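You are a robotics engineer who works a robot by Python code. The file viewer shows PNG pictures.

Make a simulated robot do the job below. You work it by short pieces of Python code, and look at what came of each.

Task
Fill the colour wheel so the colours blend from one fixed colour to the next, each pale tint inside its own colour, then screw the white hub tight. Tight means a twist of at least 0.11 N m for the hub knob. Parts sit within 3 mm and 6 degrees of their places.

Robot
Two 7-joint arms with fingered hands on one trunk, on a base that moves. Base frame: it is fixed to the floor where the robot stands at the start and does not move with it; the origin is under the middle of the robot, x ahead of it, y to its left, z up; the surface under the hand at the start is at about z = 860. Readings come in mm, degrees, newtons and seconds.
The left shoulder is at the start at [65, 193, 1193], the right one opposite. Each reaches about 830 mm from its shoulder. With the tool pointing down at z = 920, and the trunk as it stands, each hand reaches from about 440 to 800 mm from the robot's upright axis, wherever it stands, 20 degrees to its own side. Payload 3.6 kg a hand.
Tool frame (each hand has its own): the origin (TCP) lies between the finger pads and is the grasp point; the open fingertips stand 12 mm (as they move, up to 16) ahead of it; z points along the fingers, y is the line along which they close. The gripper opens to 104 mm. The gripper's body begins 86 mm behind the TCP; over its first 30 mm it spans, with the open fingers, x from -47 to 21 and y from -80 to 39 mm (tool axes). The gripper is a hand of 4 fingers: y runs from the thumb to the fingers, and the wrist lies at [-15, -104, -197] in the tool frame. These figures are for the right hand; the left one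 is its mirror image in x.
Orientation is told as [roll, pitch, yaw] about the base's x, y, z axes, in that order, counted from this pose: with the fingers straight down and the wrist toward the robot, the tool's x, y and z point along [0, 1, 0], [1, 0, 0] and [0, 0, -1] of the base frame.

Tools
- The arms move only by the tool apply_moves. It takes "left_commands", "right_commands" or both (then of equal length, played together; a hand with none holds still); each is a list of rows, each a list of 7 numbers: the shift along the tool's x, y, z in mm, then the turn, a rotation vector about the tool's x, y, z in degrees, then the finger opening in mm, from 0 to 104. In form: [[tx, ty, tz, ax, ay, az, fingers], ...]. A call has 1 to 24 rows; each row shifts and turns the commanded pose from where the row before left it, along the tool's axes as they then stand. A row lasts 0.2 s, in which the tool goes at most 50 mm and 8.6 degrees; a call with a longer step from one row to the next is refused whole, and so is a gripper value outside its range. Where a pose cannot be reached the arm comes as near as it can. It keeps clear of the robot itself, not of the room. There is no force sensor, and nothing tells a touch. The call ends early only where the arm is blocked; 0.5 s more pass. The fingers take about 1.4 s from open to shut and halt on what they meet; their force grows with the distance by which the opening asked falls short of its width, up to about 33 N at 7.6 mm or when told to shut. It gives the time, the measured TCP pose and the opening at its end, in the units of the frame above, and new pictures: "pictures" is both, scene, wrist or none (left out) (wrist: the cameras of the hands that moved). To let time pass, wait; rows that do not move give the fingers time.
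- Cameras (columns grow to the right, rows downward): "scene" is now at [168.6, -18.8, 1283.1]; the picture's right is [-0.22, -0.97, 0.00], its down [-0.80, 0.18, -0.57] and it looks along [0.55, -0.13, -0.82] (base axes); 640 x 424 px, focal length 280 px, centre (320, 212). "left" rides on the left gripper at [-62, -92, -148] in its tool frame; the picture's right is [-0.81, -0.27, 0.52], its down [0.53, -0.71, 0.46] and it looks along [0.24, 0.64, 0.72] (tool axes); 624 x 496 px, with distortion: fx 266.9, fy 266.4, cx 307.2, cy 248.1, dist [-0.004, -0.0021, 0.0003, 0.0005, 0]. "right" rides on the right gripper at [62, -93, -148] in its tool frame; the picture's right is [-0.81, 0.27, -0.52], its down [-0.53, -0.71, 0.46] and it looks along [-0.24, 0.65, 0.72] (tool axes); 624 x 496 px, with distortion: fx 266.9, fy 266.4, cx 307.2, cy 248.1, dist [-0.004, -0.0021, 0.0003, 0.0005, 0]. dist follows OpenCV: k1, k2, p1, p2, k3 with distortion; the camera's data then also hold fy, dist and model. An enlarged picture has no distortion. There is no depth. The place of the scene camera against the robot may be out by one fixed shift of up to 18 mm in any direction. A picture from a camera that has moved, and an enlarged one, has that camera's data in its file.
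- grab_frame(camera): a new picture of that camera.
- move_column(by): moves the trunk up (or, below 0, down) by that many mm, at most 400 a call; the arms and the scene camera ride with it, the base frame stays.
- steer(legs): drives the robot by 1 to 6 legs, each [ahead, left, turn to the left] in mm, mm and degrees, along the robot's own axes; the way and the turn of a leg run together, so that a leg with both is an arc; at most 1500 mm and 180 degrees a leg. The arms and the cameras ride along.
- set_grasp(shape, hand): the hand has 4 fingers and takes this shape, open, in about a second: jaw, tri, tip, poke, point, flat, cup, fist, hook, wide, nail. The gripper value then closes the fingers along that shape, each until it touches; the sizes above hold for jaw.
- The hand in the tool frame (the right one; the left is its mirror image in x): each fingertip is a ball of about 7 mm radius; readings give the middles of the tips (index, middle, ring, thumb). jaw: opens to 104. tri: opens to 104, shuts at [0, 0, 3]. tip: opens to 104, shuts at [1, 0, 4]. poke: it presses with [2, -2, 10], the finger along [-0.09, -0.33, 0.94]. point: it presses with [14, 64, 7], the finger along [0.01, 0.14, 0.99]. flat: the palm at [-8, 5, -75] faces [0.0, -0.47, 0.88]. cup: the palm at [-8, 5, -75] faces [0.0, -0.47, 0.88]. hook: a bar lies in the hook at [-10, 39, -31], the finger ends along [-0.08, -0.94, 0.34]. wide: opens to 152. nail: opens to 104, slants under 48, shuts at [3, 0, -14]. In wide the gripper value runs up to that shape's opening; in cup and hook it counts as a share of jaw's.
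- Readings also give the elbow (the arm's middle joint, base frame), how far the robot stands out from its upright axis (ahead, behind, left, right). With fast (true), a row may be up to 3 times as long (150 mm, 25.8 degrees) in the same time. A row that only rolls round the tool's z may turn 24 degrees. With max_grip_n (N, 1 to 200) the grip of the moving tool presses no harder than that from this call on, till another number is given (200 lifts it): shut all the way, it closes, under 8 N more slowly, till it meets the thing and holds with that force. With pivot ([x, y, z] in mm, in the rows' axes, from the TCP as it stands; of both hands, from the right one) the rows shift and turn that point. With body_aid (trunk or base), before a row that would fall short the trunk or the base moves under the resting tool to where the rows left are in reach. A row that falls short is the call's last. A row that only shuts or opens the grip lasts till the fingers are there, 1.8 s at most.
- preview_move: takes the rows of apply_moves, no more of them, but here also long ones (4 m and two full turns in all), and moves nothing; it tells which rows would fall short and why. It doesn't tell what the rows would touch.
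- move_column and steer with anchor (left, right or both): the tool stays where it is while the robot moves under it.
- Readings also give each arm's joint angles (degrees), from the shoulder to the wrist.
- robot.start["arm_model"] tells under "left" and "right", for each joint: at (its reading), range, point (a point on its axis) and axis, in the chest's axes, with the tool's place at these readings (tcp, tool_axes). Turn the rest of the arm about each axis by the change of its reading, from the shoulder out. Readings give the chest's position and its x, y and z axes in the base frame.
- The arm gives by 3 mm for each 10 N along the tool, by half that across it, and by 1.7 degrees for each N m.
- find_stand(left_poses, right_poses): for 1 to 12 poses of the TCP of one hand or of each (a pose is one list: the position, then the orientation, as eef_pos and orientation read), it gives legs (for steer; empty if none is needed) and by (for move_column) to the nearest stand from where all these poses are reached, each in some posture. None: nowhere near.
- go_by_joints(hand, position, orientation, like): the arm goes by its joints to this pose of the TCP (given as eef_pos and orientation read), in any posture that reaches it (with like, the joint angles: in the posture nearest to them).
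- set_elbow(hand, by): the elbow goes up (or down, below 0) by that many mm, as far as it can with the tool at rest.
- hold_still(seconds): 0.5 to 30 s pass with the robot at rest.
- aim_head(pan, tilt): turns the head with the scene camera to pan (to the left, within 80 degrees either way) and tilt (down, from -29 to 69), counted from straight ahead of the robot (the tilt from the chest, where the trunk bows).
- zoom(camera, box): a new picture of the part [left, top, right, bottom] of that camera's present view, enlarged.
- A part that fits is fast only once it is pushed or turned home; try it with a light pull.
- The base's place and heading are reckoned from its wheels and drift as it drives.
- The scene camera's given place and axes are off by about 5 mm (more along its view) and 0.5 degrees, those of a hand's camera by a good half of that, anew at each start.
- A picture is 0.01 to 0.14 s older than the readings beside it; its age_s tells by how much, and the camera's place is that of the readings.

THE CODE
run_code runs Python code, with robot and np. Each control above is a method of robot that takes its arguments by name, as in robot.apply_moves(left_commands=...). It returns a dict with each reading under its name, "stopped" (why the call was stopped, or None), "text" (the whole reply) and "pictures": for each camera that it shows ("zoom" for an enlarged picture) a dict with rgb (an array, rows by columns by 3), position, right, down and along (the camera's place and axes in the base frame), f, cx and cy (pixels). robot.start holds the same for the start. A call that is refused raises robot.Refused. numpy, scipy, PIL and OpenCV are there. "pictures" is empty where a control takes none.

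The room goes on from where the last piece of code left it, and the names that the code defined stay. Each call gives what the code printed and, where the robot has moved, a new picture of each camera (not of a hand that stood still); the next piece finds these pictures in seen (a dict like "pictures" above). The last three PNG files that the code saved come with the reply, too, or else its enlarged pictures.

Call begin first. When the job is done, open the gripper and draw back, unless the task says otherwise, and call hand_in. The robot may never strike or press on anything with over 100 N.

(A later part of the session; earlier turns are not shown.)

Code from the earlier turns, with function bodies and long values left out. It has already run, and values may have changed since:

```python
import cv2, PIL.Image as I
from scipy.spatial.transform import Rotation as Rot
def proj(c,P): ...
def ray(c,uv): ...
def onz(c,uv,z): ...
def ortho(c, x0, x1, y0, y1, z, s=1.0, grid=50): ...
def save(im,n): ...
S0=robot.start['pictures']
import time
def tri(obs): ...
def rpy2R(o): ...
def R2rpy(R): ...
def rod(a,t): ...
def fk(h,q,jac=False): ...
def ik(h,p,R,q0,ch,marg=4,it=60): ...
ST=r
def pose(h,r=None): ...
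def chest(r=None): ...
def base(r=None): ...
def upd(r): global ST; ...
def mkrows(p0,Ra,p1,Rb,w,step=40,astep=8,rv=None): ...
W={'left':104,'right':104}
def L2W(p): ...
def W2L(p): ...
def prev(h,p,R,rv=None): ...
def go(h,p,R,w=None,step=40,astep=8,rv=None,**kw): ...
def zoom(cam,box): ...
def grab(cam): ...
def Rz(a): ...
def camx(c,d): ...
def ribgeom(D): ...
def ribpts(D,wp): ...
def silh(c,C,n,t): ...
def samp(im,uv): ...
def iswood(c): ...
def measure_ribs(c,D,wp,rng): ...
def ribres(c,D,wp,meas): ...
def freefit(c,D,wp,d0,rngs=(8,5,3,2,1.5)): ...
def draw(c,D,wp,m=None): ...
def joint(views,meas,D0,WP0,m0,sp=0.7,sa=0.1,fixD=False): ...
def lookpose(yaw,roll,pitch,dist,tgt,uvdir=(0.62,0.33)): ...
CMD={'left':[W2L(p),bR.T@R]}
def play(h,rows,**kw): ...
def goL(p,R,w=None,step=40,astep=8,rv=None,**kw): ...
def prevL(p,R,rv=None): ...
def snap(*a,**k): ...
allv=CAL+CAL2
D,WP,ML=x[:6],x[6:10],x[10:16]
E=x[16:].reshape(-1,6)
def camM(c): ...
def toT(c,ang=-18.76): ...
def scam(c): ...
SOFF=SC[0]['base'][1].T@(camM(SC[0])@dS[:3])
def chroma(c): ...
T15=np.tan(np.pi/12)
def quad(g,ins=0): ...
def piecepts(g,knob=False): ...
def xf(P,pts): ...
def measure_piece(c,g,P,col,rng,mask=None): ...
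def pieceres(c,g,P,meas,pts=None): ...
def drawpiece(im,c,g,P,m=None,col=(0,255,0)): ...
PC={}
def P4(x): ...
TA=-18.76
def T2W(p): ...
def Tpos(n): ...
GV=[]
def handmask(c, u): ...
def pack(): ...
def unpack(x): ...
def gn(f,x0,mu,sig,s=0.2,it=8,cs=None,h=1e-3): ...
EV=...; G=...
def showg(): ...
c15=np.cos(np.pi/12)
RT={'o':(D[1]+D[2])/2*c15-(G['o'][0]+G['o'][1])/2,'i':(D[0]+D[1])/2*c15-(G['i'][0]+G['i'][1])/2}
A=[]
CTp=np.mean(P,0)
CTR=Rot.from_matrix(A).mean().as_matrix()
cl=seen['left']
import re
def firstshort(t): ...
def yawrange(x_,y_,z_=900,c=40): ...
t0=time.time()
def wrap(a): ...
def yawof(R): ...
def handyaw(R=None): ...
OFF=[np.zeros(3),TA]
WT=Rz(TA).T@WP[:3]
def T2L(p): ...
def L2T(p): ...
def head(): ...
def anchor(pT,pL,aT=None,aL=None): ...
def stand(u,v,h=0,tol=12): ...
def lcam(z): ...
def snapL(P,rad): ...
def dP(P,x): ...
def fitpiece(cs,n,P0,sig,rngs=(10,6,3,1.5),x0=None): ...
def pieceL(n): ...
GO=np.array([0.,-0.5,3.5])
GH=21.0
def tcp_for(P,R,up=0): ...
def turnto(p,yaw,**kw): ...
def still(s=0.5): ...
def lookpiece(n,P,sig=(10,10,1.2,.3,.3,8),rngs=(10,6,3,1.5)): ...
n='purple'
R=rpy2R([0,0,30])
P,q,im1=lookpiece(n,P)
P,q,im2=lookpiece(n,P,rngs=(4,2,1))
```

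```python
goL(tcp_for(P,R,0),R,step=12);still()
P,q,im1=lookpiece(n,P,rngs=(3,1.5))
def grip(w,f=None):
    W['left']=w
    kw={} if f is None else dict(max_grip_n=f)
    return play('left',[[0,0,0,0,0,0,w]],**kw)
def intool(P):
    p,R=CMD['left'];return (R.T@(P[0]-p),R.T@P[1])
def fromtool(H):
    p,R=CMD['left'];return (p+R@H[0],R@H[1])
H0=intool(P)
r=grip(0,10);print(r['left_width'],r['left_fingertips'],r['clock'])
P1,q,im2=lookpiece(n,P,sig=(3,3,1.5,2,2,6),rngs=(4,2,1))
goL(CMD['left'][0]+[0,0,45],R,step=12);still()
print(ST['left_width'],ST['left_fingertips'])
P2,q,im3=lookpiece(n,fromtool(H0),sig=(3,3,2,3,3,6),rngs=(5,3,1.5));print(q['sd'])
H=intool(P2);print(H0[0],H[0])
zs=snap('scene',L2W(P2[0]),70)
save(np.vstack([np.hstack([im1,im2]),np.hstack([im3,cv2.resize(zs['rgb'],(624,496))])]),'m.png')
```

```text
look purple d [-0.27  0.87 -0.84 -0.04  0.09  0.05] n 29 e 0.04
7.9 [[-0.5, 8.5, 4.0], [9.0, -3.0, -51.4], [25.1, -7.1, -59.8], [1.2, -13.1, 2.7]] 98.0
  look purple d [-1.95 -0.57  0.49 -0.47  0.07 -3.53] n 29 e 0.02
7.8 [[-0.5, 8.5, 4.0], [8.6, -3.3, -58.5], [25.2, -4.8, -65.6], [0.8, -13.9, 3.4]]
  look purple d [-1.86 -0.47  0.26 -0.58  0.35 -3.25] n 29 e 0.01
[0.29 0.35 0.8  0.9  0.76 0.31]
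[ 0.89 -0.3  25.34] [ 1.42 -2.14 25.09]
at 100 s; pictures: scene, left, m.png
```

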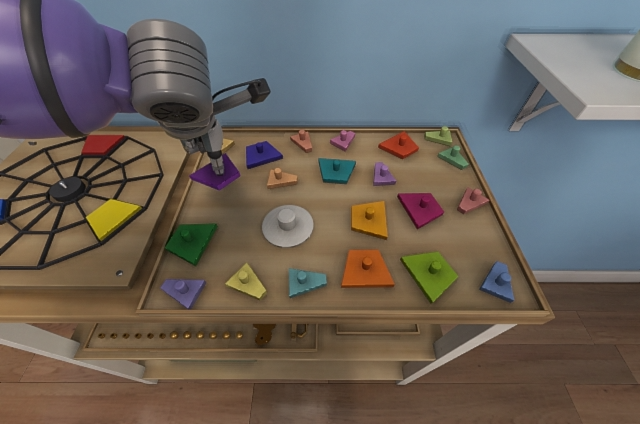

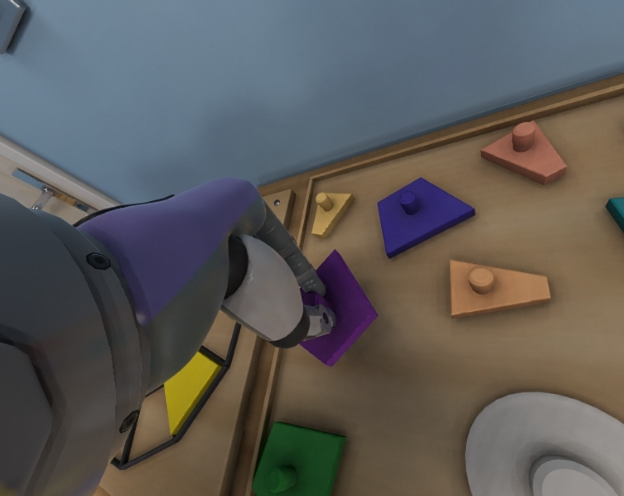

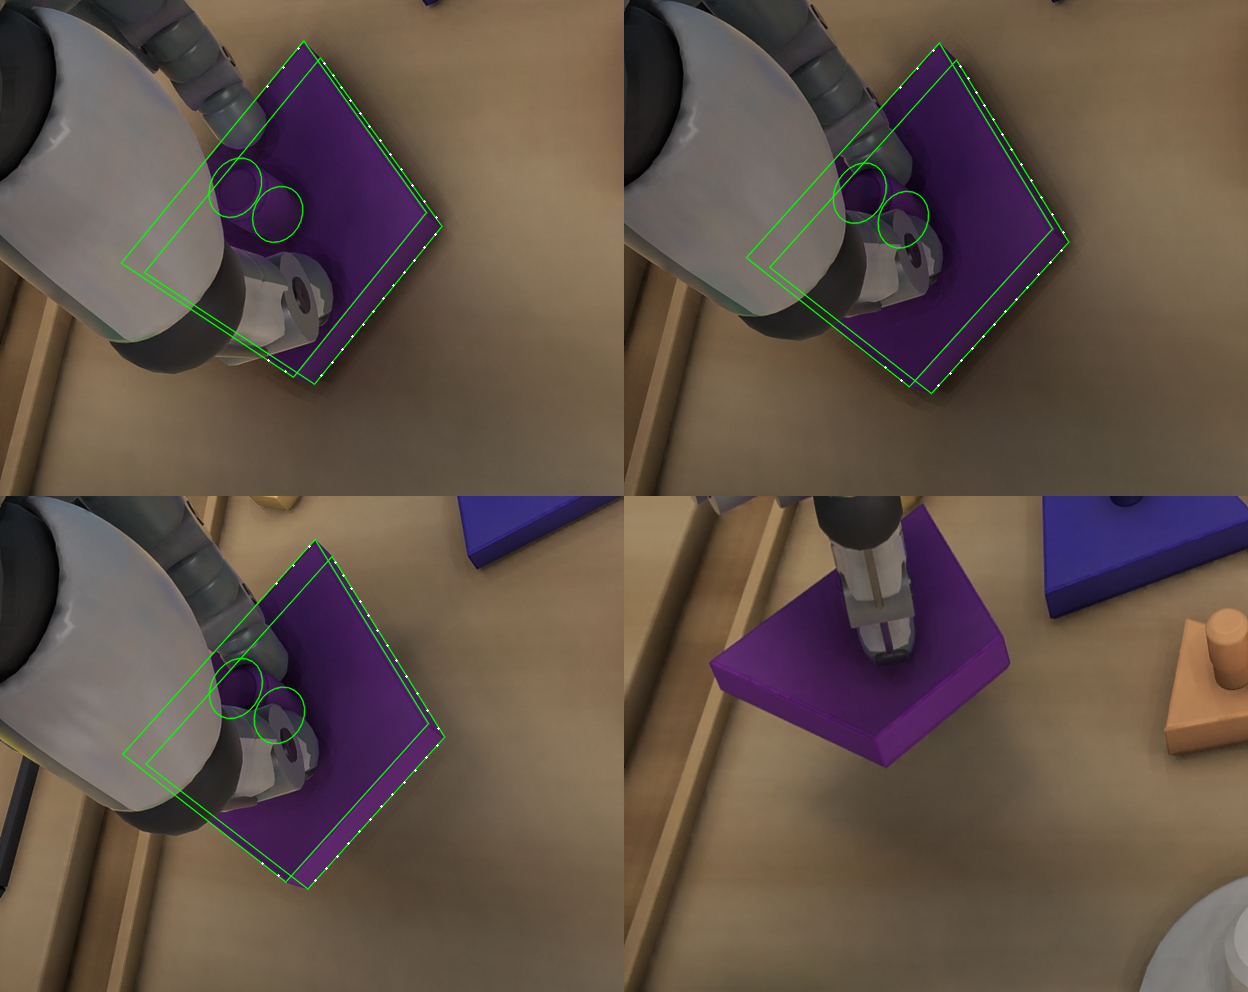

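```python
GO=np.array([0.8,-2,3.5])
def camIn(c,P):
    p,R=P;o=dict(c);o['position']=(c['position']-p)@R
    for k in('right','down','along'):o[k]=c[k]@R
    return o
Z4=np.zeros(4)
def fitwheel(cs,P0,sig,rngs=(8,5,3,1.5)):
    x=np.zeros(6)
    for rg in rngs:
        ms_=[]
        for c in cs:
            i,M=measure_ribs(camIn(c,dP(P0,x)),D,Z4,rg);k=~handmask(c,M) if len(i) else np.zeros(0,bool)
            ms_.append((i[k],M[k]))
        x,sd,r=gn(lambda y:np.concatenate([ribres(camIn(c,dP(P0,y)),D,Z4,m) for c,m in zip(cs,ms_)]),x,np.zeros(6),sig,s=0.3)
    return dP(P0,x),dict(n=int((abs(r)<0.4).sum()),N=len(r),e=round(float(np.median(abs(r))),2),sd=sd,m=ms_,x=x)
def wheelL(): return (T2L(WT),Rz(-head()))
def cell(n,Wp):
    R=Wp[1]@Rz(30*PC[n]['k']);return (Wp[0]+R@[RT[PC[n]['kind']],0,0],R)
def rel(P,Q):
    """P in the frame Q: shift, rotvec deg"""
    return np.r_[(P[0]-Q[0])@Q[1],np.degrees(Rot.from_matrix(Q[1].T@P[1]).as_rotvec())]
def lookwheel(Wp,sig=(10,10,2,.4,.4,3),rngs=(8,5,3,1.5),pic=False):
    c=snapL(Wp[0],172);W1,q=fitwheel([c],Wp,sig,rngs)
    print('  wheel d',q['x'],'n',q['n'],'/',q['N'],'e',q['e'],'sd',q['sd'][[0,1,2,5]])
    return W1,q,draw(camIn(c,W1),D,Z4,q['m'][0])[:496]
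def hand_for(C,H,up):
    """tool pose that puts the held piece (H, in the tool) 'up' mm over the cell C"""
    R=C[1]@H[1].T;return C[0]+C[1]@[0,0,up]-R@H[0],R
goL(CMD['left'][0]*[1,1,0]+[0,0,970],R)
print(stand(100,440))
Wp=wheelL();C=cell(n,Wp);p,R=hand_for(C,H,45);print(p,handyaw(R),R2rpy(R))
goL(p,R);still()
Wp,q,im1=lookwheel(Wp)
P,q,im2=lookpiece(n,fromtool(H),sig=(2,2,1,1.5,1.5,5),rngs=(4,2,1));H=intool(P)
print('piece in cell',rel(P,cell(n,Wp)))
save(np.hstack([im1,im2]),'m.png')
```

```text
(array([ 99., 432.]), -0.9)
[551.1  194.43 944.55] 40.899750490005935 [ 0.42 -0.66 40.9 ]
  wheel d [ 2.47 -6.51  3.19  0.05 -0.12 -0.38] n 78 / 79 e 0.03 sd [0.07 0.09 0.38 0.06]
  look purple d [ 0.31 -0.29  0.12 -0.4   0.1   2.83] n 29 e 0.02
piece in cell [ 4.42  5.72 41.72 -0.02  0.5   3.22]
at 106 s; pictures: scene, right, left, m.png
```

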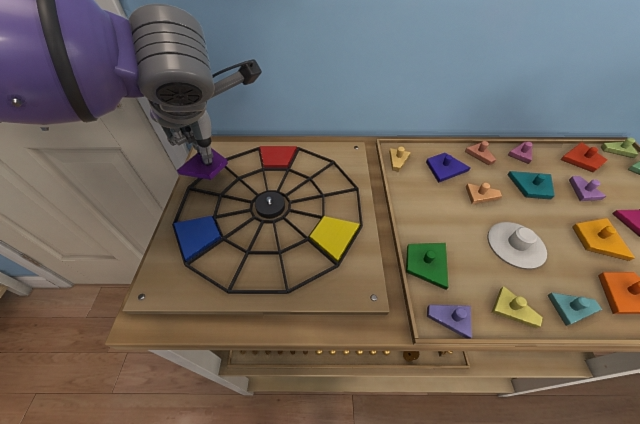

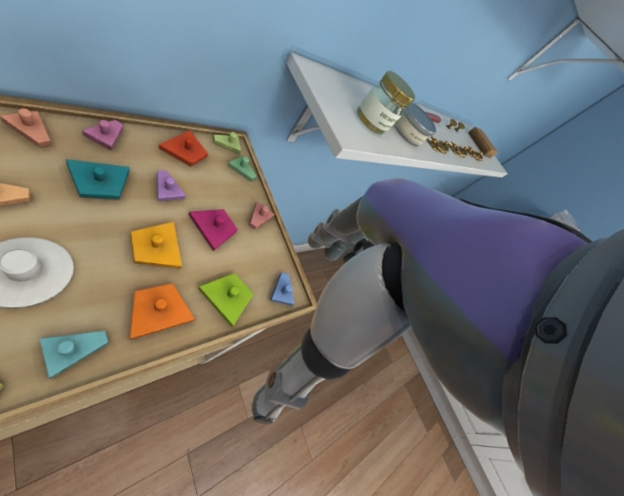

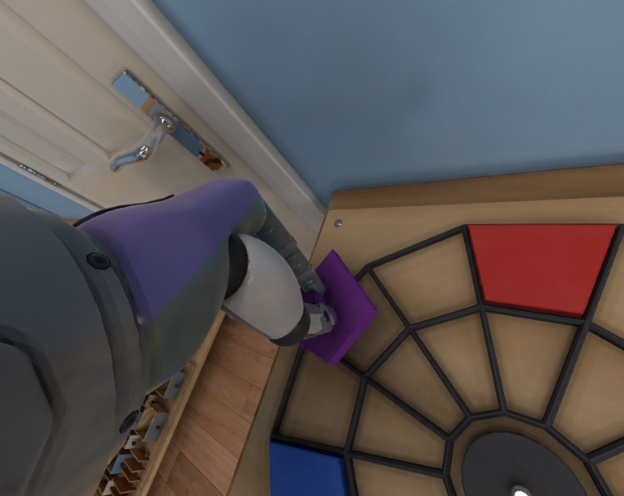

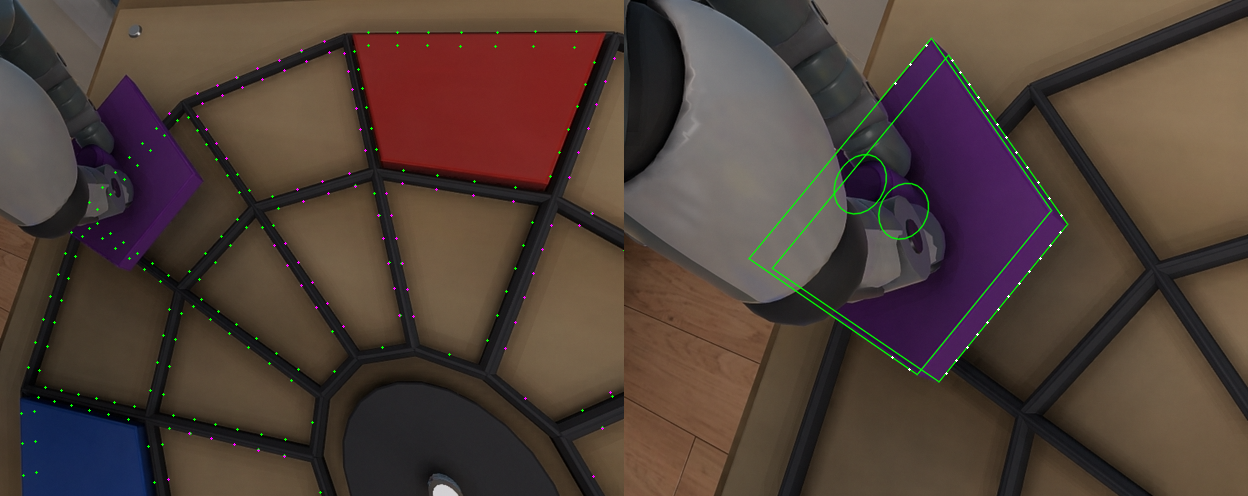

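```python
def iswood(c):
    r,g,b=c[...,0],c[...,1],c[...,2]
    return (r>42)&(r-b>17)&(g/(r+1e-6)>0.66)&(g/(r+1e-6)<0.92)&(b/(g+1e-6)>0.52)&(b/(g+1e-6)<0.88)
def measure_ribs(c,D,wp,rng):
    C,n,t=ribpts(D,wp);u,N,sc,j=silh(c,C,n,t)
    H,Wd=c['rgb'].shape[:2];im=c['rgb'].astype(np.float32)
    s=np.linspace(-1,1,81);L=np.clip(rng*sc,3,60)+3
    ok=(u[:,0]>6)&(u[:,0]<Wd-6)&(u[:,1]>6)&(u[:,1]<H-6)
    u=np.clip(u,-2000,2000)
    pr=samp(im,u[:,None]+N[:,None]*(s[None]*L[:,None])[...,None])
    idx=[];M=[];V=pr@np.array([.55,.4,.05])
    for i in np.where(ok)[0]:
        d=max(1,int(round(2.0/(L[i]/40))))
        v=V[i];g=v[2*d:]-v[:-2*d];a=pr[i,:-2*d]
        dark=(a.max(1)<72)&(a.min(1)>3)&(np.ptp(a,axis=1)<16)&(v[:-2*d]<0.72*v[2*d:])
        gg=g*dark*iswood(pr[i,2*d:]);k=gg.argmax()
        if gg[k]<13: continue
        seg=v[k:k+2*d+1];mid=(seg[0]+seg[-1])/2;m=max(1,np.argmax(seg>=mid))
        x=k+m-1+(mid-seg[m-1])/(seg[m]-seg[m-1]+1e-9)
        idx.append(i);M.append(u[i]+N[i]*(x/40-1)*L[i])
    return np.array(idx,int),np.array(M).reshape(-1,2)
anchor(WT,Wp[0],0,yawof(Wp[1]))
ims=[]
for up in (20,10,9):
    p,R=hand_for(cell(n,Wp),H,up);goL(p,R,step=12,astep=4);still()
    Wp,q,im1=lookwheel(Wp,rngs=(3,1.5))
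    P,q,im2=lookpiece(n,fromtool(H),sig=(2,2,.7,1,1,5),rngs=(3,1.5));H=intool(P)
    print(up,'piece in cell',rel(P,cell(n,Wp)),H[0])
zs=snap('scene',L2W(P[0]),70)
save(np.hstack([im1,im2,cv2.resize(zs['rgb'],(748,496))]),'m.png')
```

```text
wheel d [ 0.33  0.08 -0.05 -0.07 -0.15 -0.03] n 149 / 152 e 0.04 sd [0.06 0.07 0.23 0.04]
  look purple d [-0.02 -0.04  0.06 -0.07 -0.02 -0.08] n 29 e 0.02
20 piece in cell [-0.27  0.24 20.09  0.11  0.07 -0.05] [ 0.98 -2.14 24.9 ]
  wheel d [ 0.18 -0.01  0.2  -0.05  0.3   0.02] n 141 / 144 e 0.04 sd [0.06 0.07 0.25 0.04]
  look purple d [-0.18  0.72 -0.31 -0.21  0.88 -2.26] n 29 e 0.02
10 piece in cell [ 0.43  0.66  9.9   0.43  0.44 -2.28] [ 1.65 -1.85 25.22]
  wheel d [ 0.61  0.06 -1.17  0.14 -0.05  0.28] n 136 / 143 e 0.05 sd [0.06 0.07 0.26 0.04]
  look purple d [ 0.33 -0.09 -0.15 -0.56  0.61 -5.24] n 29 e 0.02
9 piece in cell [-0.24 -0.44  9.68  0.23  0.94 -5.52] [ 1.37 -1.65 25.38]
at 109 s; pictures: scene, left, m.png
```

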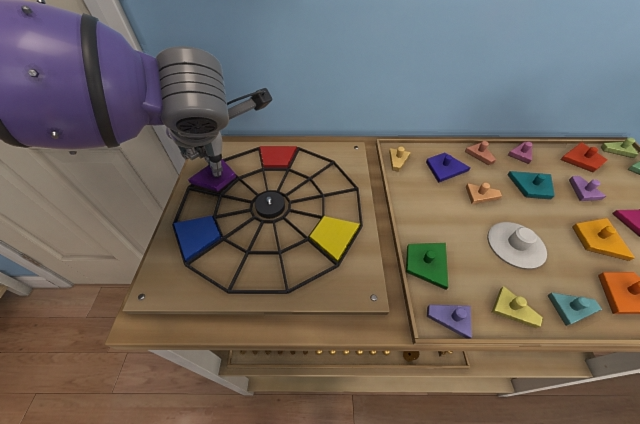

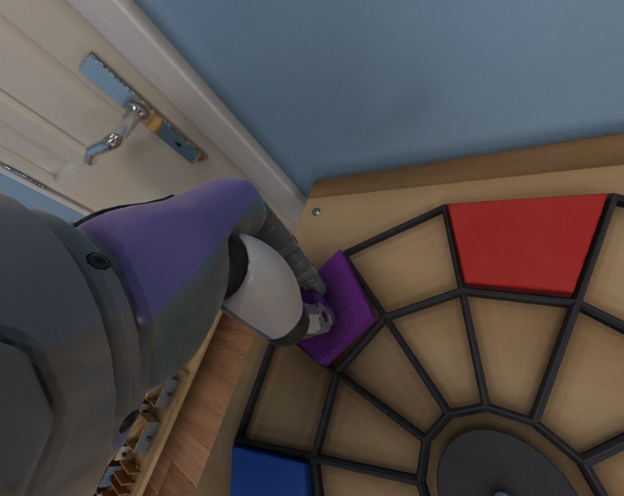

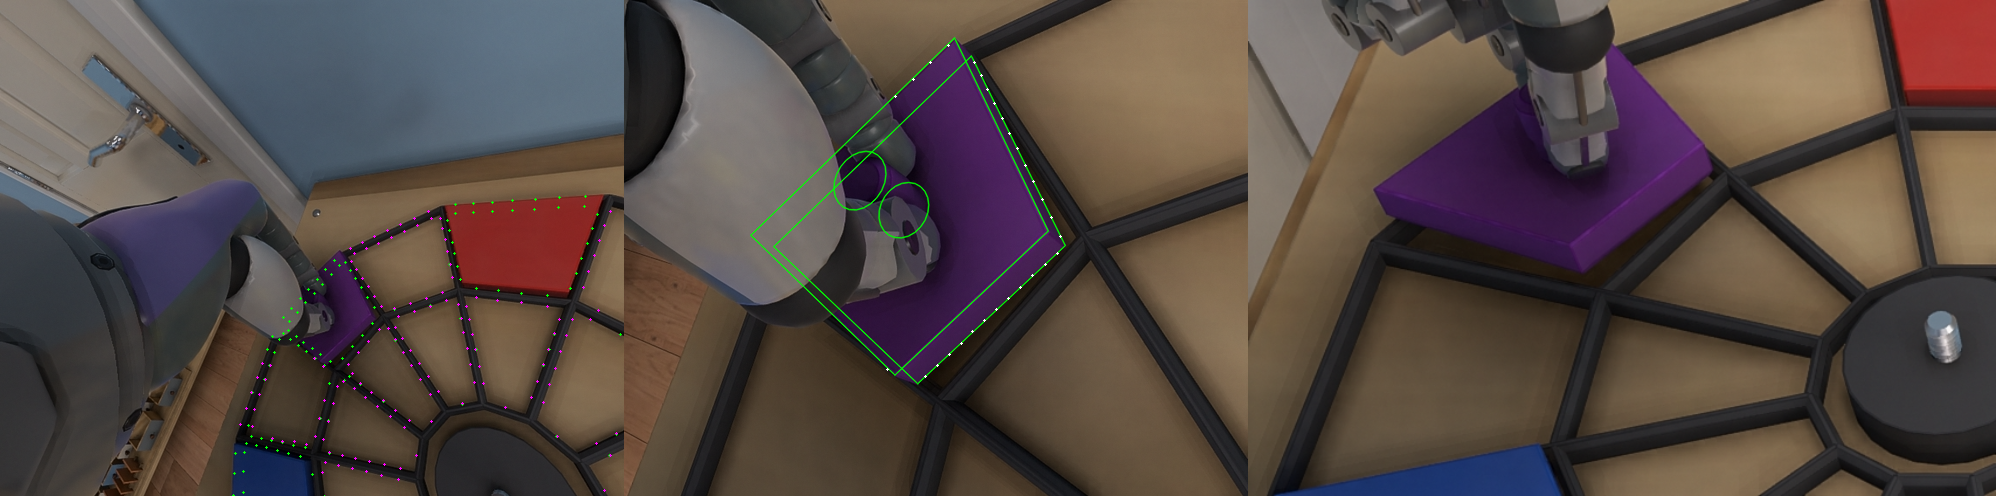

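```python
def snapL(P,rad):
    p,R=CMD['left'];c=dict(position=p+R@CTp,f=266.9,fy=266.4,cx=307.2,cy=248.1);c['right'],c['down'],c['along']=(R@CTR).T
    a=np.linspace(0,2*np.pi,72);pts=np.array(P)+np.vstack([r_*np.stack([np.cos(a),np.sin(a),0*a],-1) for r_ in (rad,rad*.66,rad*.33)])
    uv=proj(c,pts);S=np.array([624,496.]);k=(uv[:,0]>-5000)
    uv=uv[k];lo=np.clip(uv.min(0),[230,0],S);hi=np.clip(uv.max(0),0,S)
    s=min(1,max(*((hi-lo)/S),1/6.));hs=S*s/2;m=np.clip((lo+hi)/2,hs,S-hs)
    return lcam(snap('left',box=[*(m-hs),*(m+hs)]))
goL(CMD['left'][0]+[0,0,4],CMD['left'][1])
for i in range(6):
    still(0.5)
    P,q,im2=lookpiece(n,fromtool(H),sig=(2,2,.7,1,1,8),rngs=(5,3,1.5));H=intool(P)
    print(ST['clock'],rel(P,cell(n,Wp)),H[0],ST['left_width'],ST['left_fingertips'])
save(im2,'m.png')
```

```text
look purple d [ 0.29 -0.69  0.17 -0.18 -0.19  2.92] n 29 e 0.02
110.2 [-0.7  -1.03 13.85 -0.05  1.   -2.6 ] [ 0.65 -1.87 25.2 ] 6.9 [[-1.5, 9.7, 4.3], [9.0, -2.1, -57.2], [24.8, -4.1, -66.9], [0.2, -13.3, 2.7]]
  look purple d [-0.02 -0.06  0.09 -0.12 -0.03 -0.02] n 29 e 0.02
110.7 [-0.76 -1.04 13.94 -0.13  1.09 -2.62] [ 0.62 -1.92 25.11] 6.9 [[-1.5, 9.7, 4.3], [9.0, -2.1, -57.2], [24.8, -4.1, -66.9], [0.2, -13.3, 2.7]]
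  look purple d [-0.03 -0.05  0.03 -0.07  0.03  0.03] n 29 e 0.01
111.2 [-0.81 -1.04 13.97 -0.14  1.17 -2.58] [ 0.6  -1.97 25.08] 6.9 [[-1.5, 9.7, 4.3], [9.0, -2.1, -57.2], [24.8, -4.1, -66.9], [0.2, -13.3, 2.7]]
  look purple d [-0.05 -0.03  0.07 -0.03 -0.02  0.72] n 29 e 0.01
111.8 [-0.86 -1.01 14.04 -0.18  1.18 -1.86] [ 0.61 -2.02 25.  ] 7.0 [[-0.4, 9.7, 3.9], [9.0, -2.1, -57.2], [24.8, -4.1, -66.9], [-1.0, -13.3, 2.4]]
  look purple d [-0.12 -0.16 -0.28 -0.26  0.5   9.91] n 29 e 0.03
112.3 [-1.06 -0.99 13.76  0.04  1.63  8.06] [ 0.56 -2.22 25.28] 7.1 [[-0.5, 10.3, 4.3], [9.0, -2.1, -57.2], [24.8, -4.1, -66.9], [-3.3, -13.2, 2.7]]
  look purple d [-0.14  0.42 -0.12 -0.25  0.36 -1.41] n 29 e 0.03
112.8 [-0.76 -0.66 13.64  0.28  2.02  6.65] [ 0.97 -2.06 25.41] 7.1 [[-0.5, 10.3, 4.3], [9.0, -2.1, -57.2], [24.8, -4.1, -66.9], [-1.8, -12.9, 3.4]]
at 113 s; pictures: scene, left, m.png
```

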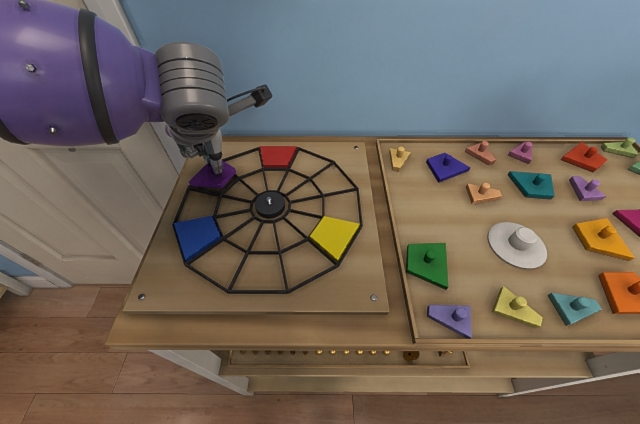

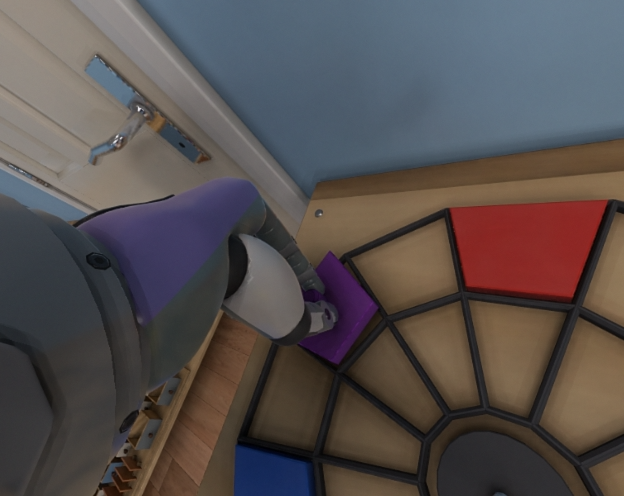

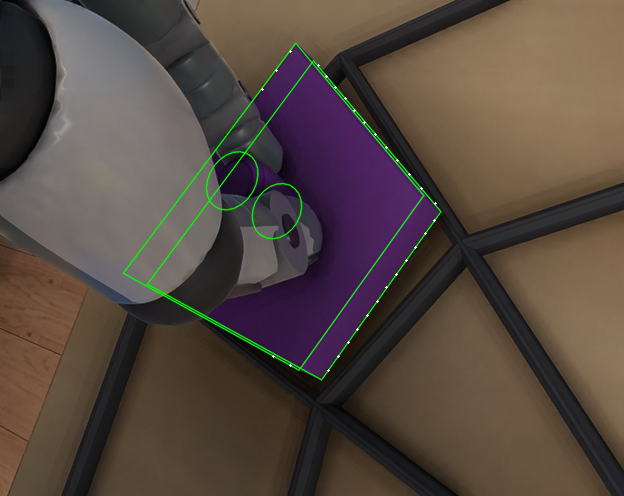

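```python
grip(0,4)
def watch(k,dt=0.5):
    global H,P
    for i in range(k):
        still(dt)
        c=snapL(fromtool(H)[0]+[0,0,10],60);P,q=fitpiece([c],n,fromtool(H),(2,2,.7,1,1,10),(6,3,1.5));H=intool(P)
        print(ST['clock'],rel(P,cell(n,Wp)),H[0],q['n'],ST['left_width'],ST['left_fingertips'][0],ST['left_fingertips'][3])
watch(12,0.7)
```

```text
114.1 [-1.53  0.47 13.33  1.11  2.73  1.28] [ 1.76 -3.19 25.69] 29 5.7 [-1.0, 8.4, 5.2] [-1.5, -14.2, 3.1]
114.8 [-1.64  0.52 13.37  1.23  2.81  1.26] [ 1.76 -3.31 25.64] 28 5.7 [-1.0, 8.4, 5.2] [-1.5, -14.2, 3.1]
115.5 [-1.66  0.51 13.41  1.27  2.85  1.28] [ 1.74 -3.32 25.61] 29 5.7 [-1.0, 8.4, 5.2] [-1.5, -14.2, 3.1]
116.2 [-1.59  1.13 13.54  1.44  2.75 -3.13] [ 2.35 -3.48 25.47] 29 4.6 [-1.0, 8.4, 5.2] [0.0, -15.3, 2.7]
116.9 [-1.37  0.9  13.65  1.26  1.95 -2.33] [ 2.21 -3.19 25.37] 29 4.1 [-1.0, 8.4, 5.2] [0.0, -15.3, 2.7]
117.6 [-1.3   0.91 13.6   1.29  1.77 -2.4 ] [ 2.25 -3.13 25.42] 29 4.1 [-1.0, 8.4, 5.2] [0.0, -15.3, 2.7]
118.3 [-1.28  0.91 13.56  1.33  1.69 -2.42] [ 2.26 -3.11 25.46] 29 4.1 [-1.0, 8.4, 5.2] [0.0, -15.3, 2.7]
119.0 [-1.24  0.91 13.53  1.32  1.63 -2.44] [ 2.27 -3.07 25.49] 29 4.1 [-1.0, 8.4, 5.2] [0.0, -15.3, 2.7]
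119.7 [-1.23  0.9  13.5   1.29  1.63 -2.44] [ 2.27 -3.06 25.52] 29 4.1 [-1.0, 8.4, 5.2] [0.0, -15.3, 2.7]
120.4 [-1.13  0.16 13.57  1.01  1.74  1.01] [ 1.61 -2.7  25.46] 29 5.4 [-0.8, 10.2, 4.6] [-0.7, -13.5, 3.0]
121.1 [-1.15  0.16 13.58  0.91  1.8   1.  ] [ 1.6  -2.72 25.45] 29 5.4 [-0.8, 10.2, 4.6] [-0.7, -13.5, 3.0]
121.8 [-1.16  0.15 13.55  0.82  1.86  0.99] [ 1.59 -2.73 25.48] 29 5.4 [-0.8, 10.2, 4.6] [-0.7, -13.5, 3.0]
at 122 s; pictures: scene, 325_zoom.png, 327_zoom.png, 329_zoom.png
```

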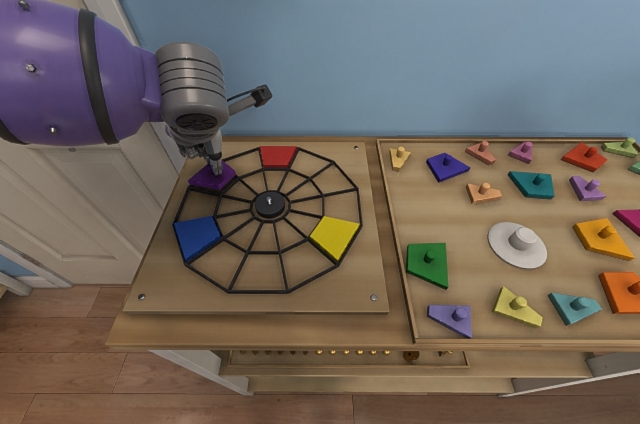

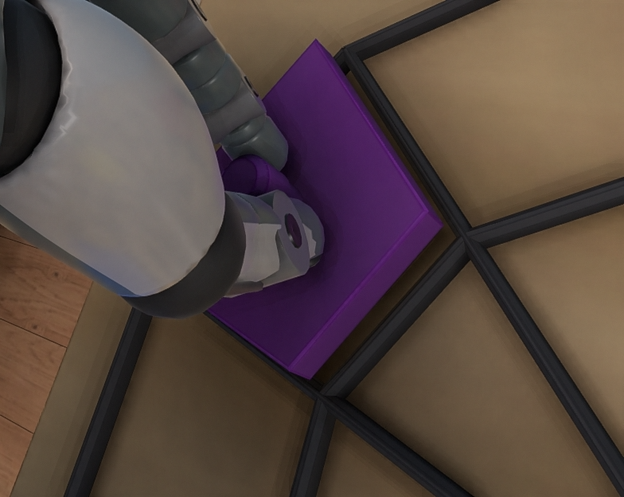

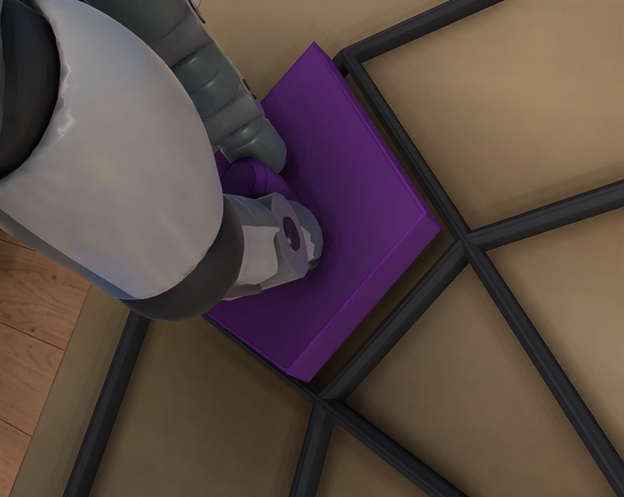

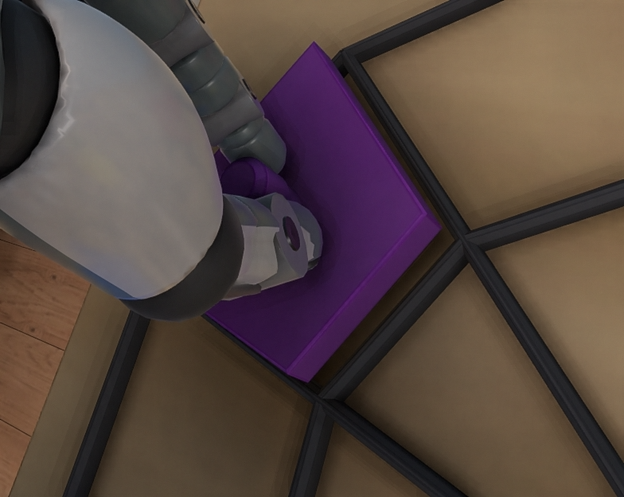

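```python
def measure_both(n,tag='',quiet=True,rw=(3,1.5)):
    global Wp,H,P,IM
    c=snapL(Wp[0],172);Wp,q1=fitwheel([c],Wp,(3,3,1,.25,.25,1),rw)
    P0=fromtool(H);c2=snapL(P0[0]+[0,0,10],60);P,q2=fitpiece([c2],n,P0,(2,2,.6,1.2,1.2,10),(6,3,1.5));H=intool(P)
    e=rel(P,cell(n,Wp))
    print(f'  {tag} err',e,'| wheel',q1['n'],q1['e'],'piece',q2['n'],q2['e'],'H',H[0])
    IM=np.hstack([draw(camIn(c,Wp),D,Z4,q1['m'][0])[:496],drawpiece(c2['rgb'].copy(),c2,G[PC[n]['kind']],P,q2['m'][0])[:496]])
    return e,q1,q2
for it in range(5):
    p,R=hand_for(cell(n,Wp),H,9);goL(p,R,step=12,astep=4)
    e,q1,q2=measure_both(n,'hover')
    if np.hypot(e[0],e[1])<1 and abs(e[5])<1.5:break
p,R=hand_for(cell(n,Wp),H,-0.5);goL(p,R,step=4,astep=4)
e,q1,q2=measure_both(n,'down')
zs=snap('scene',L2W(P[0]),70)
save(np.hstack([IM,cv2.resize(zs['rgb'],(748,496))]),'m.png')
```

```text
hover err [-0.08 -0.49  9.16 -0.05  0.35  0.47] | wheel 135 0.05 piece 29 0.01 H [ 1.55 -2.76 25.42]
  down err [1.13 1.7  0.39 0.51 0.49 0.11] | wheel 128 0.04 piece 24 0.03 H [ 3.14 -2.49 25.6 ]
at 123 s; pictures: scene, left, m.png
```

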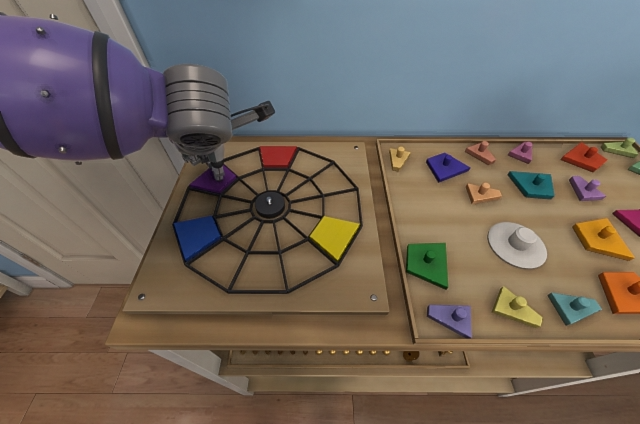

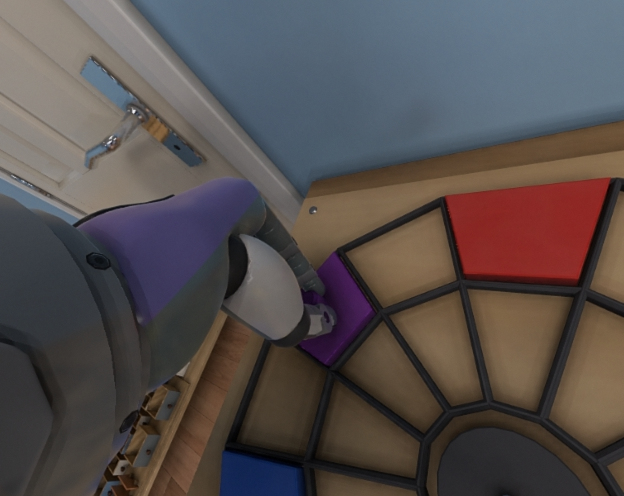

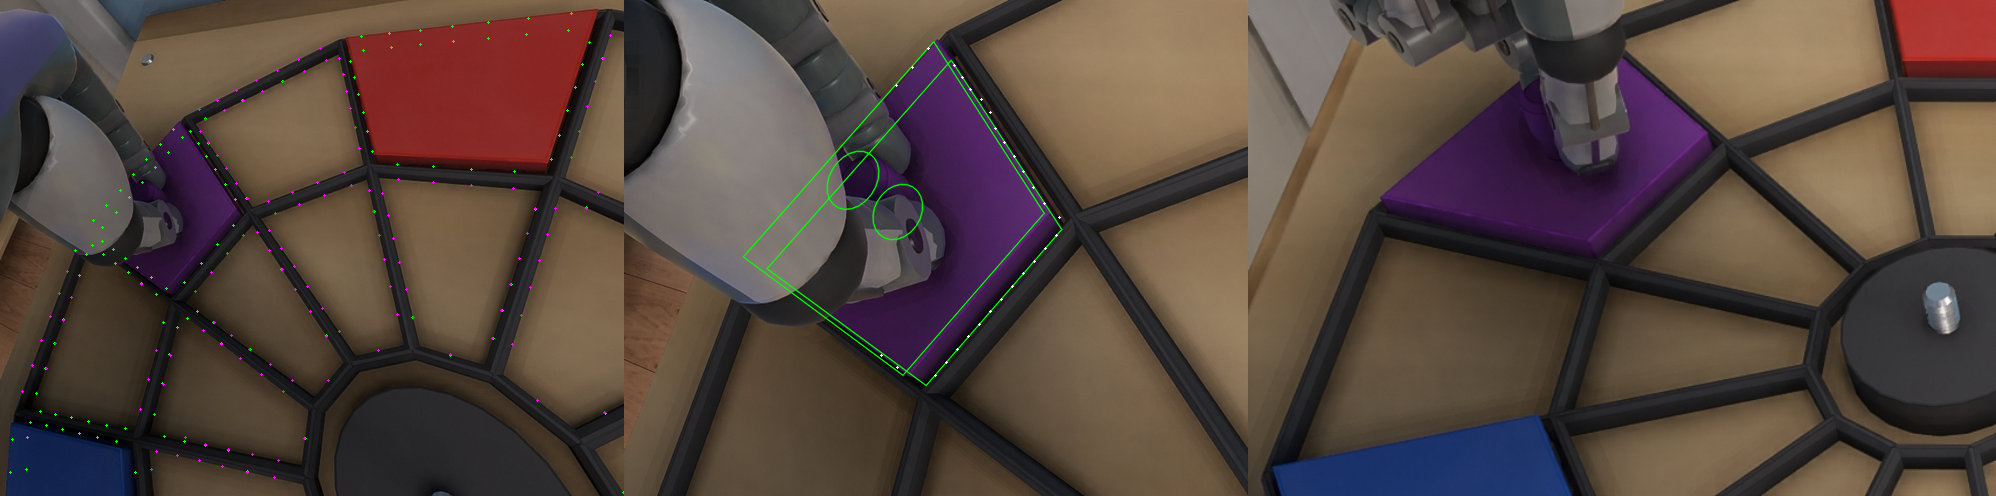

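```python
def seatres(c,n,Wp,rng=3):
    """offsets (mm) of the piece's visible top silhouette edges from the nominal seat"""
    g=G[PC[n]['kind']];C=cell(n,Wp);m=measure_piece(c,g,C,PC[n]['col'],rng,handmask)
    if len(m[0])==0:return {}
    Cc,nn,t=xf(C,piecepts(g));u,N,sc,j=silh(c,Cc[m[0]],nn[m[0]],t[m[0]])
    r=pieceres(c,g,C,m);out={}
    for s in range(4):
        k=(m[0]//12==s)&(j==1)
        if k.sum()>=3:
            rr=r[k];out[s]=(round(float(np.median(rr[:3])),1),round(float(np.median(rr[-3:])),1))
    return out
def outline(c,ns,Wp):
    im=c['rgb'].copy()
    for n in ns:
        g=G[PC[n]['kind']];p,R=cell(n,Wp);uv=proj(c,np.c_[quad(g),np.full(4,g[3]-.3)]@R.T+p)-.5
        if abs(uv).max()<5000:
            for v in uv:cv2.circle(im,tuple(int(round(a)) for a in v),2,(255,255,255),-1)
    return im
def sceneL(P,rad):
    z=snap('scene',L2W(P)-base()[1]@SOFF,rad);return camIn(scam(z),base()[:2])
def check(n):
    global Wp
    c=snapL(Wp[0],172);Wp,q1=fitwheel([c],Wp,(3,3,1,.25,.25,1),(3,1.5))
    c2=snapL(cell(n,Wp)[0],65);r1=seatres(c2,n,Wp)
    s1=sceneL(Wp[0],175);Ws,q2=fitwheel([s1],Wp,(6,6,6,.5,.5,1),(8,4,2,1.5))
    s2=sceneL(cell(n,Wp)[0],65);r2=seatres(s2,n,Ws)
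    print('  seat',n,'hand',r1,q1['n'],'scene',r2,q2['n'],q2['x'][:3])
    return np.hstack([outline(c2,[n],Wp)[:496],cv2.resize(outline(s2,[n],Ws),(748,496))])
grip(24);print(ST['left_width'],ST['left_fingertips'])
goL(CMD['left'][0]+[0,0,24],CMD['left'][1],step=8)
goL(CMD['left'][0]+[0,0,40],CMD['left'][1]);still()
save(check(n),'m.png')
DONE=['purple']
```

```text
30.8 [[0.5, 20.1, 4.2], [8.4, -4.0, -48.3], [24.2, -7.9, -55.9], [0.3, -25.3, 1.9]]
  seat purple hand {1: (-1.2, -1.2), 2: (-0.7, -0.7)} 155 scene {0: (0.0, -0.0), 1: (-1.1, -1.2)} 440 [ 3.66  1.6  -0.32]
at 127 s; pictures: scene, left, m.png
```

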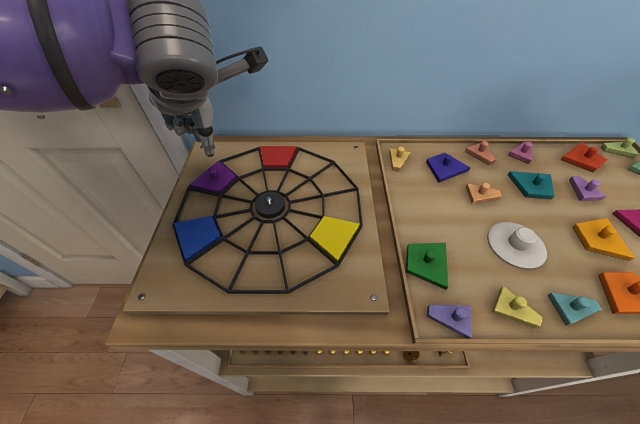

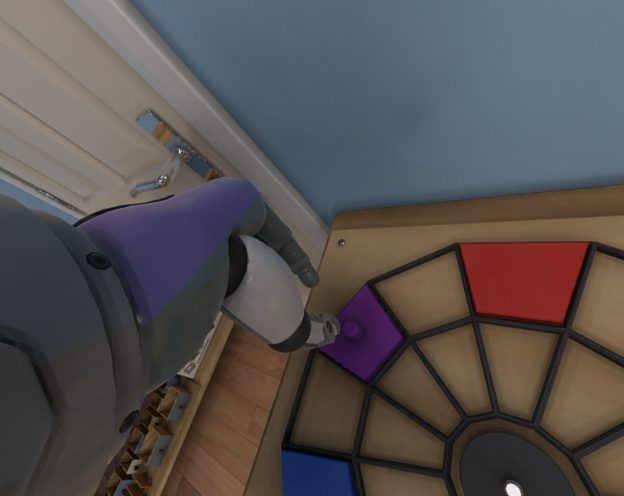

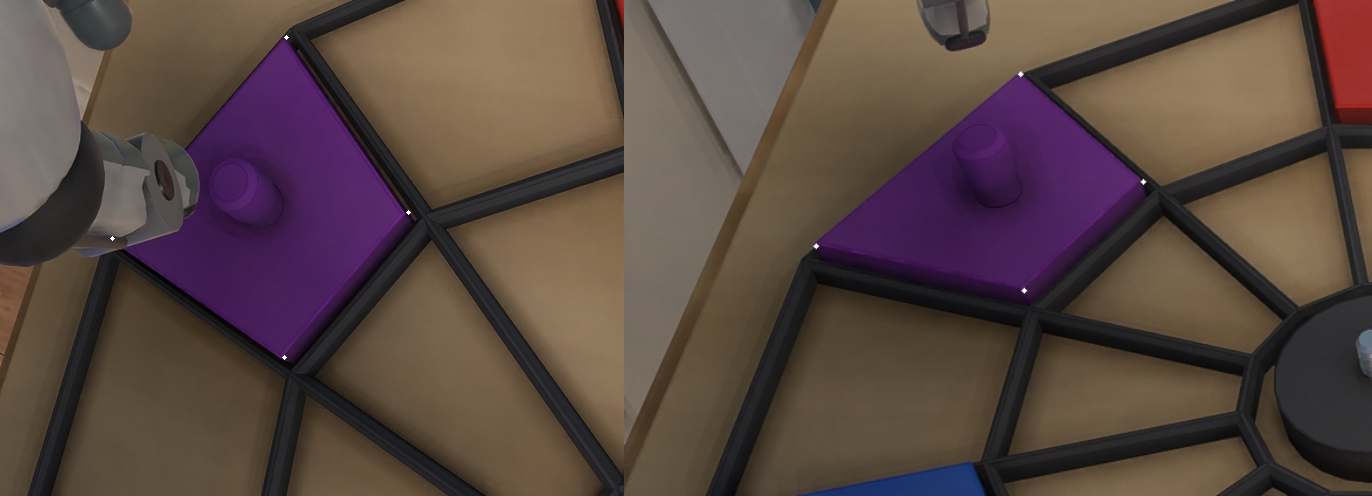

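```python
print(still()['left_width'],ST['left_fingertips'])
KEY=[(-104,15,55),(-92,-60,30),(32,0,15),(0,25,25)]
def clear(pT,psi):
    for a,b,r_ in KEY:
        q=np.array(pT[:2])+Rz(psi)[:2,:2]@[a,b]
        if q[0]+r_>803:return False
        if a<-50 and q[0]+r_>555 and q[1]-r_<-280:return False
    return True
def reach(pT,psi):
    x=max(500,pT[0]-105)
    lo=np.interp(x,[500,580,640,660],[-40,-30,-22,-15]);hi=np.interp(x,[500,520,580,640,660],[160,150,110,80,70])
    return min(psi-lo,hi-psi)
def cellT(n): return WT+Rz(30*PC[n]['k'])@[RT[PC[n]['kind']],0,0]
def pegfree(n,psi,done):
    if PC[n]['kind']=='o':return 90
    m=90
    for o in done:
        if PC[o]['kind']=='i' and abs(wrap(30*(PC[o]['k']-PC[n]['k'])))==30:
            d=cellT(o)-cellT(n);a=np.degrees(np.arctan2(d[1],d[0]));m=min(m,abs((a-psi+90)%180-90))
    return m
def plan(n,done):
    x=PC[n]['x'];dl=wrap(30*PC[n]['k']-x[3]);best=None
    for d in (dl,dl+360,dl-360):
        for p1 in range(-40,165,5):
            p2=p1+d;m=min(reach(x,p1),reach(cellT(n),p2))
            if m<0 or not clear(x,p1) or not clear(cellT(n),p2):continue
            pf=pegfree(n,p2,done)
            if pf<35:continue
            s=min(m,25)+min(pf,55)*.5-abs(p1-25)*.03-abs(p2-25)*.06
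            if best is None or s>best[0]:best=(round(s),p1,round(p2),round(m),round(pf))
    return round(dl),best
for n in PC:
    if n not in DONE: print(n,PC[n]['x'].round(),cellT(n)[:2].round(),plan(n,[]),plan(n,[o for o in PC if o!=n])[1])
```

```text
23.5 [[-0.3, 18.6, 3.7], [8.4, -4.0, -48.3], [24.2, -7.9, -55.9], [0.1, -19.5, 2.3]]
t_yo [723. 257. 866. -18.] [588. 438.] (-72, (49, 65, -7, 26, 90)) None
indigo [ 698.  167.  866. -155.] [588. 634.] (-115, (36, 90, -25, 13, 90)) (36, 90, -25, 13, 90)
t_ro [750.  83. 866.  25.] [649. 474.] (-55, (50, 50, -5, 28, 90)) (49, 45, -10, 25, 55)
t_mag [746.  -6. 866. 140.] [649. 544.] (-110, None) None
redor [ 724. -131.  866.   35.] [697. 446.] (-65, (50, 65, 0, 26, 90)) (50, 65, 0, 26, 90)
t_lime [ 755. -227.  866.  -99.] [527. 474.] (-51, None) None
t_green [ 688. -234.  866.   29.] [518. 509.] (151, (24, -25, 126, 5, 90)) None
t_or [623. 122. 866.  87.] [623. 448.] (-147, (43, 130, -17, 21, 90)) (28, 125, -22, 16, 37)
teal [647.  12. 866.  -6.] [479. 572.] (156, (38, -15, 141, 19, 90)) (38, -15, 141, 19, 90)
t_purple [632. -79. 866. 185.] [623. 570.] (-125, (48, 115, -10, 27, 90)) None
t_red [ 572. -235.  866.  -49.] [659. 509.] (49, (51, -15, 34, 25, 90)) (44, -15, 34, 25, 41)
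magenta [ 553. -138.  866.  106.] [697. 572.] (-76, (47, 135, 59, 25, 90)) (47, 135, 59, 25, 90)
amber [528. -41. 866. -94.] [588. 383.] (4, (52, 25, 29, 65, 90)) (52, 25, 29, 65, 90)
green [ 484.  255.  866. -103.] [463. 509.] (-77, (50, 100, 23, 60, 90)) (50, 100, 23, 60, 90)
t_indigo [ 402.  243.  866. -106.] [588. 579.] (-164, (38, 140, -24, 16, 90)) None
t_yellow [418. 157. 866.  53.] [553. 448.] (-173, (33, 145, -28, 12, 90)) None
t_teal [417.  74. 866.  94.] [527. 544.] (56, (50, -5, 51, 35, 90)) (45, 75, 131, 29, 56)
orange [439. -22. 866. 181.] [651. 400.] (119, (47, -15, 104, 25, 90)) (47, -15, 104, 25, 90)
lime [ 433. -122.  866.  114.] [479. 446.] (96, (48, -15, 81, 25, 90)) (48, -15, 81, 25, 90)
t_blue [ 414. -216.  866.  153.] [553. 570.] (-33, (51, 60, 27, 67, 90)) (45, 135, 102, 25, 57)
at 128 s; pictures: scene
```

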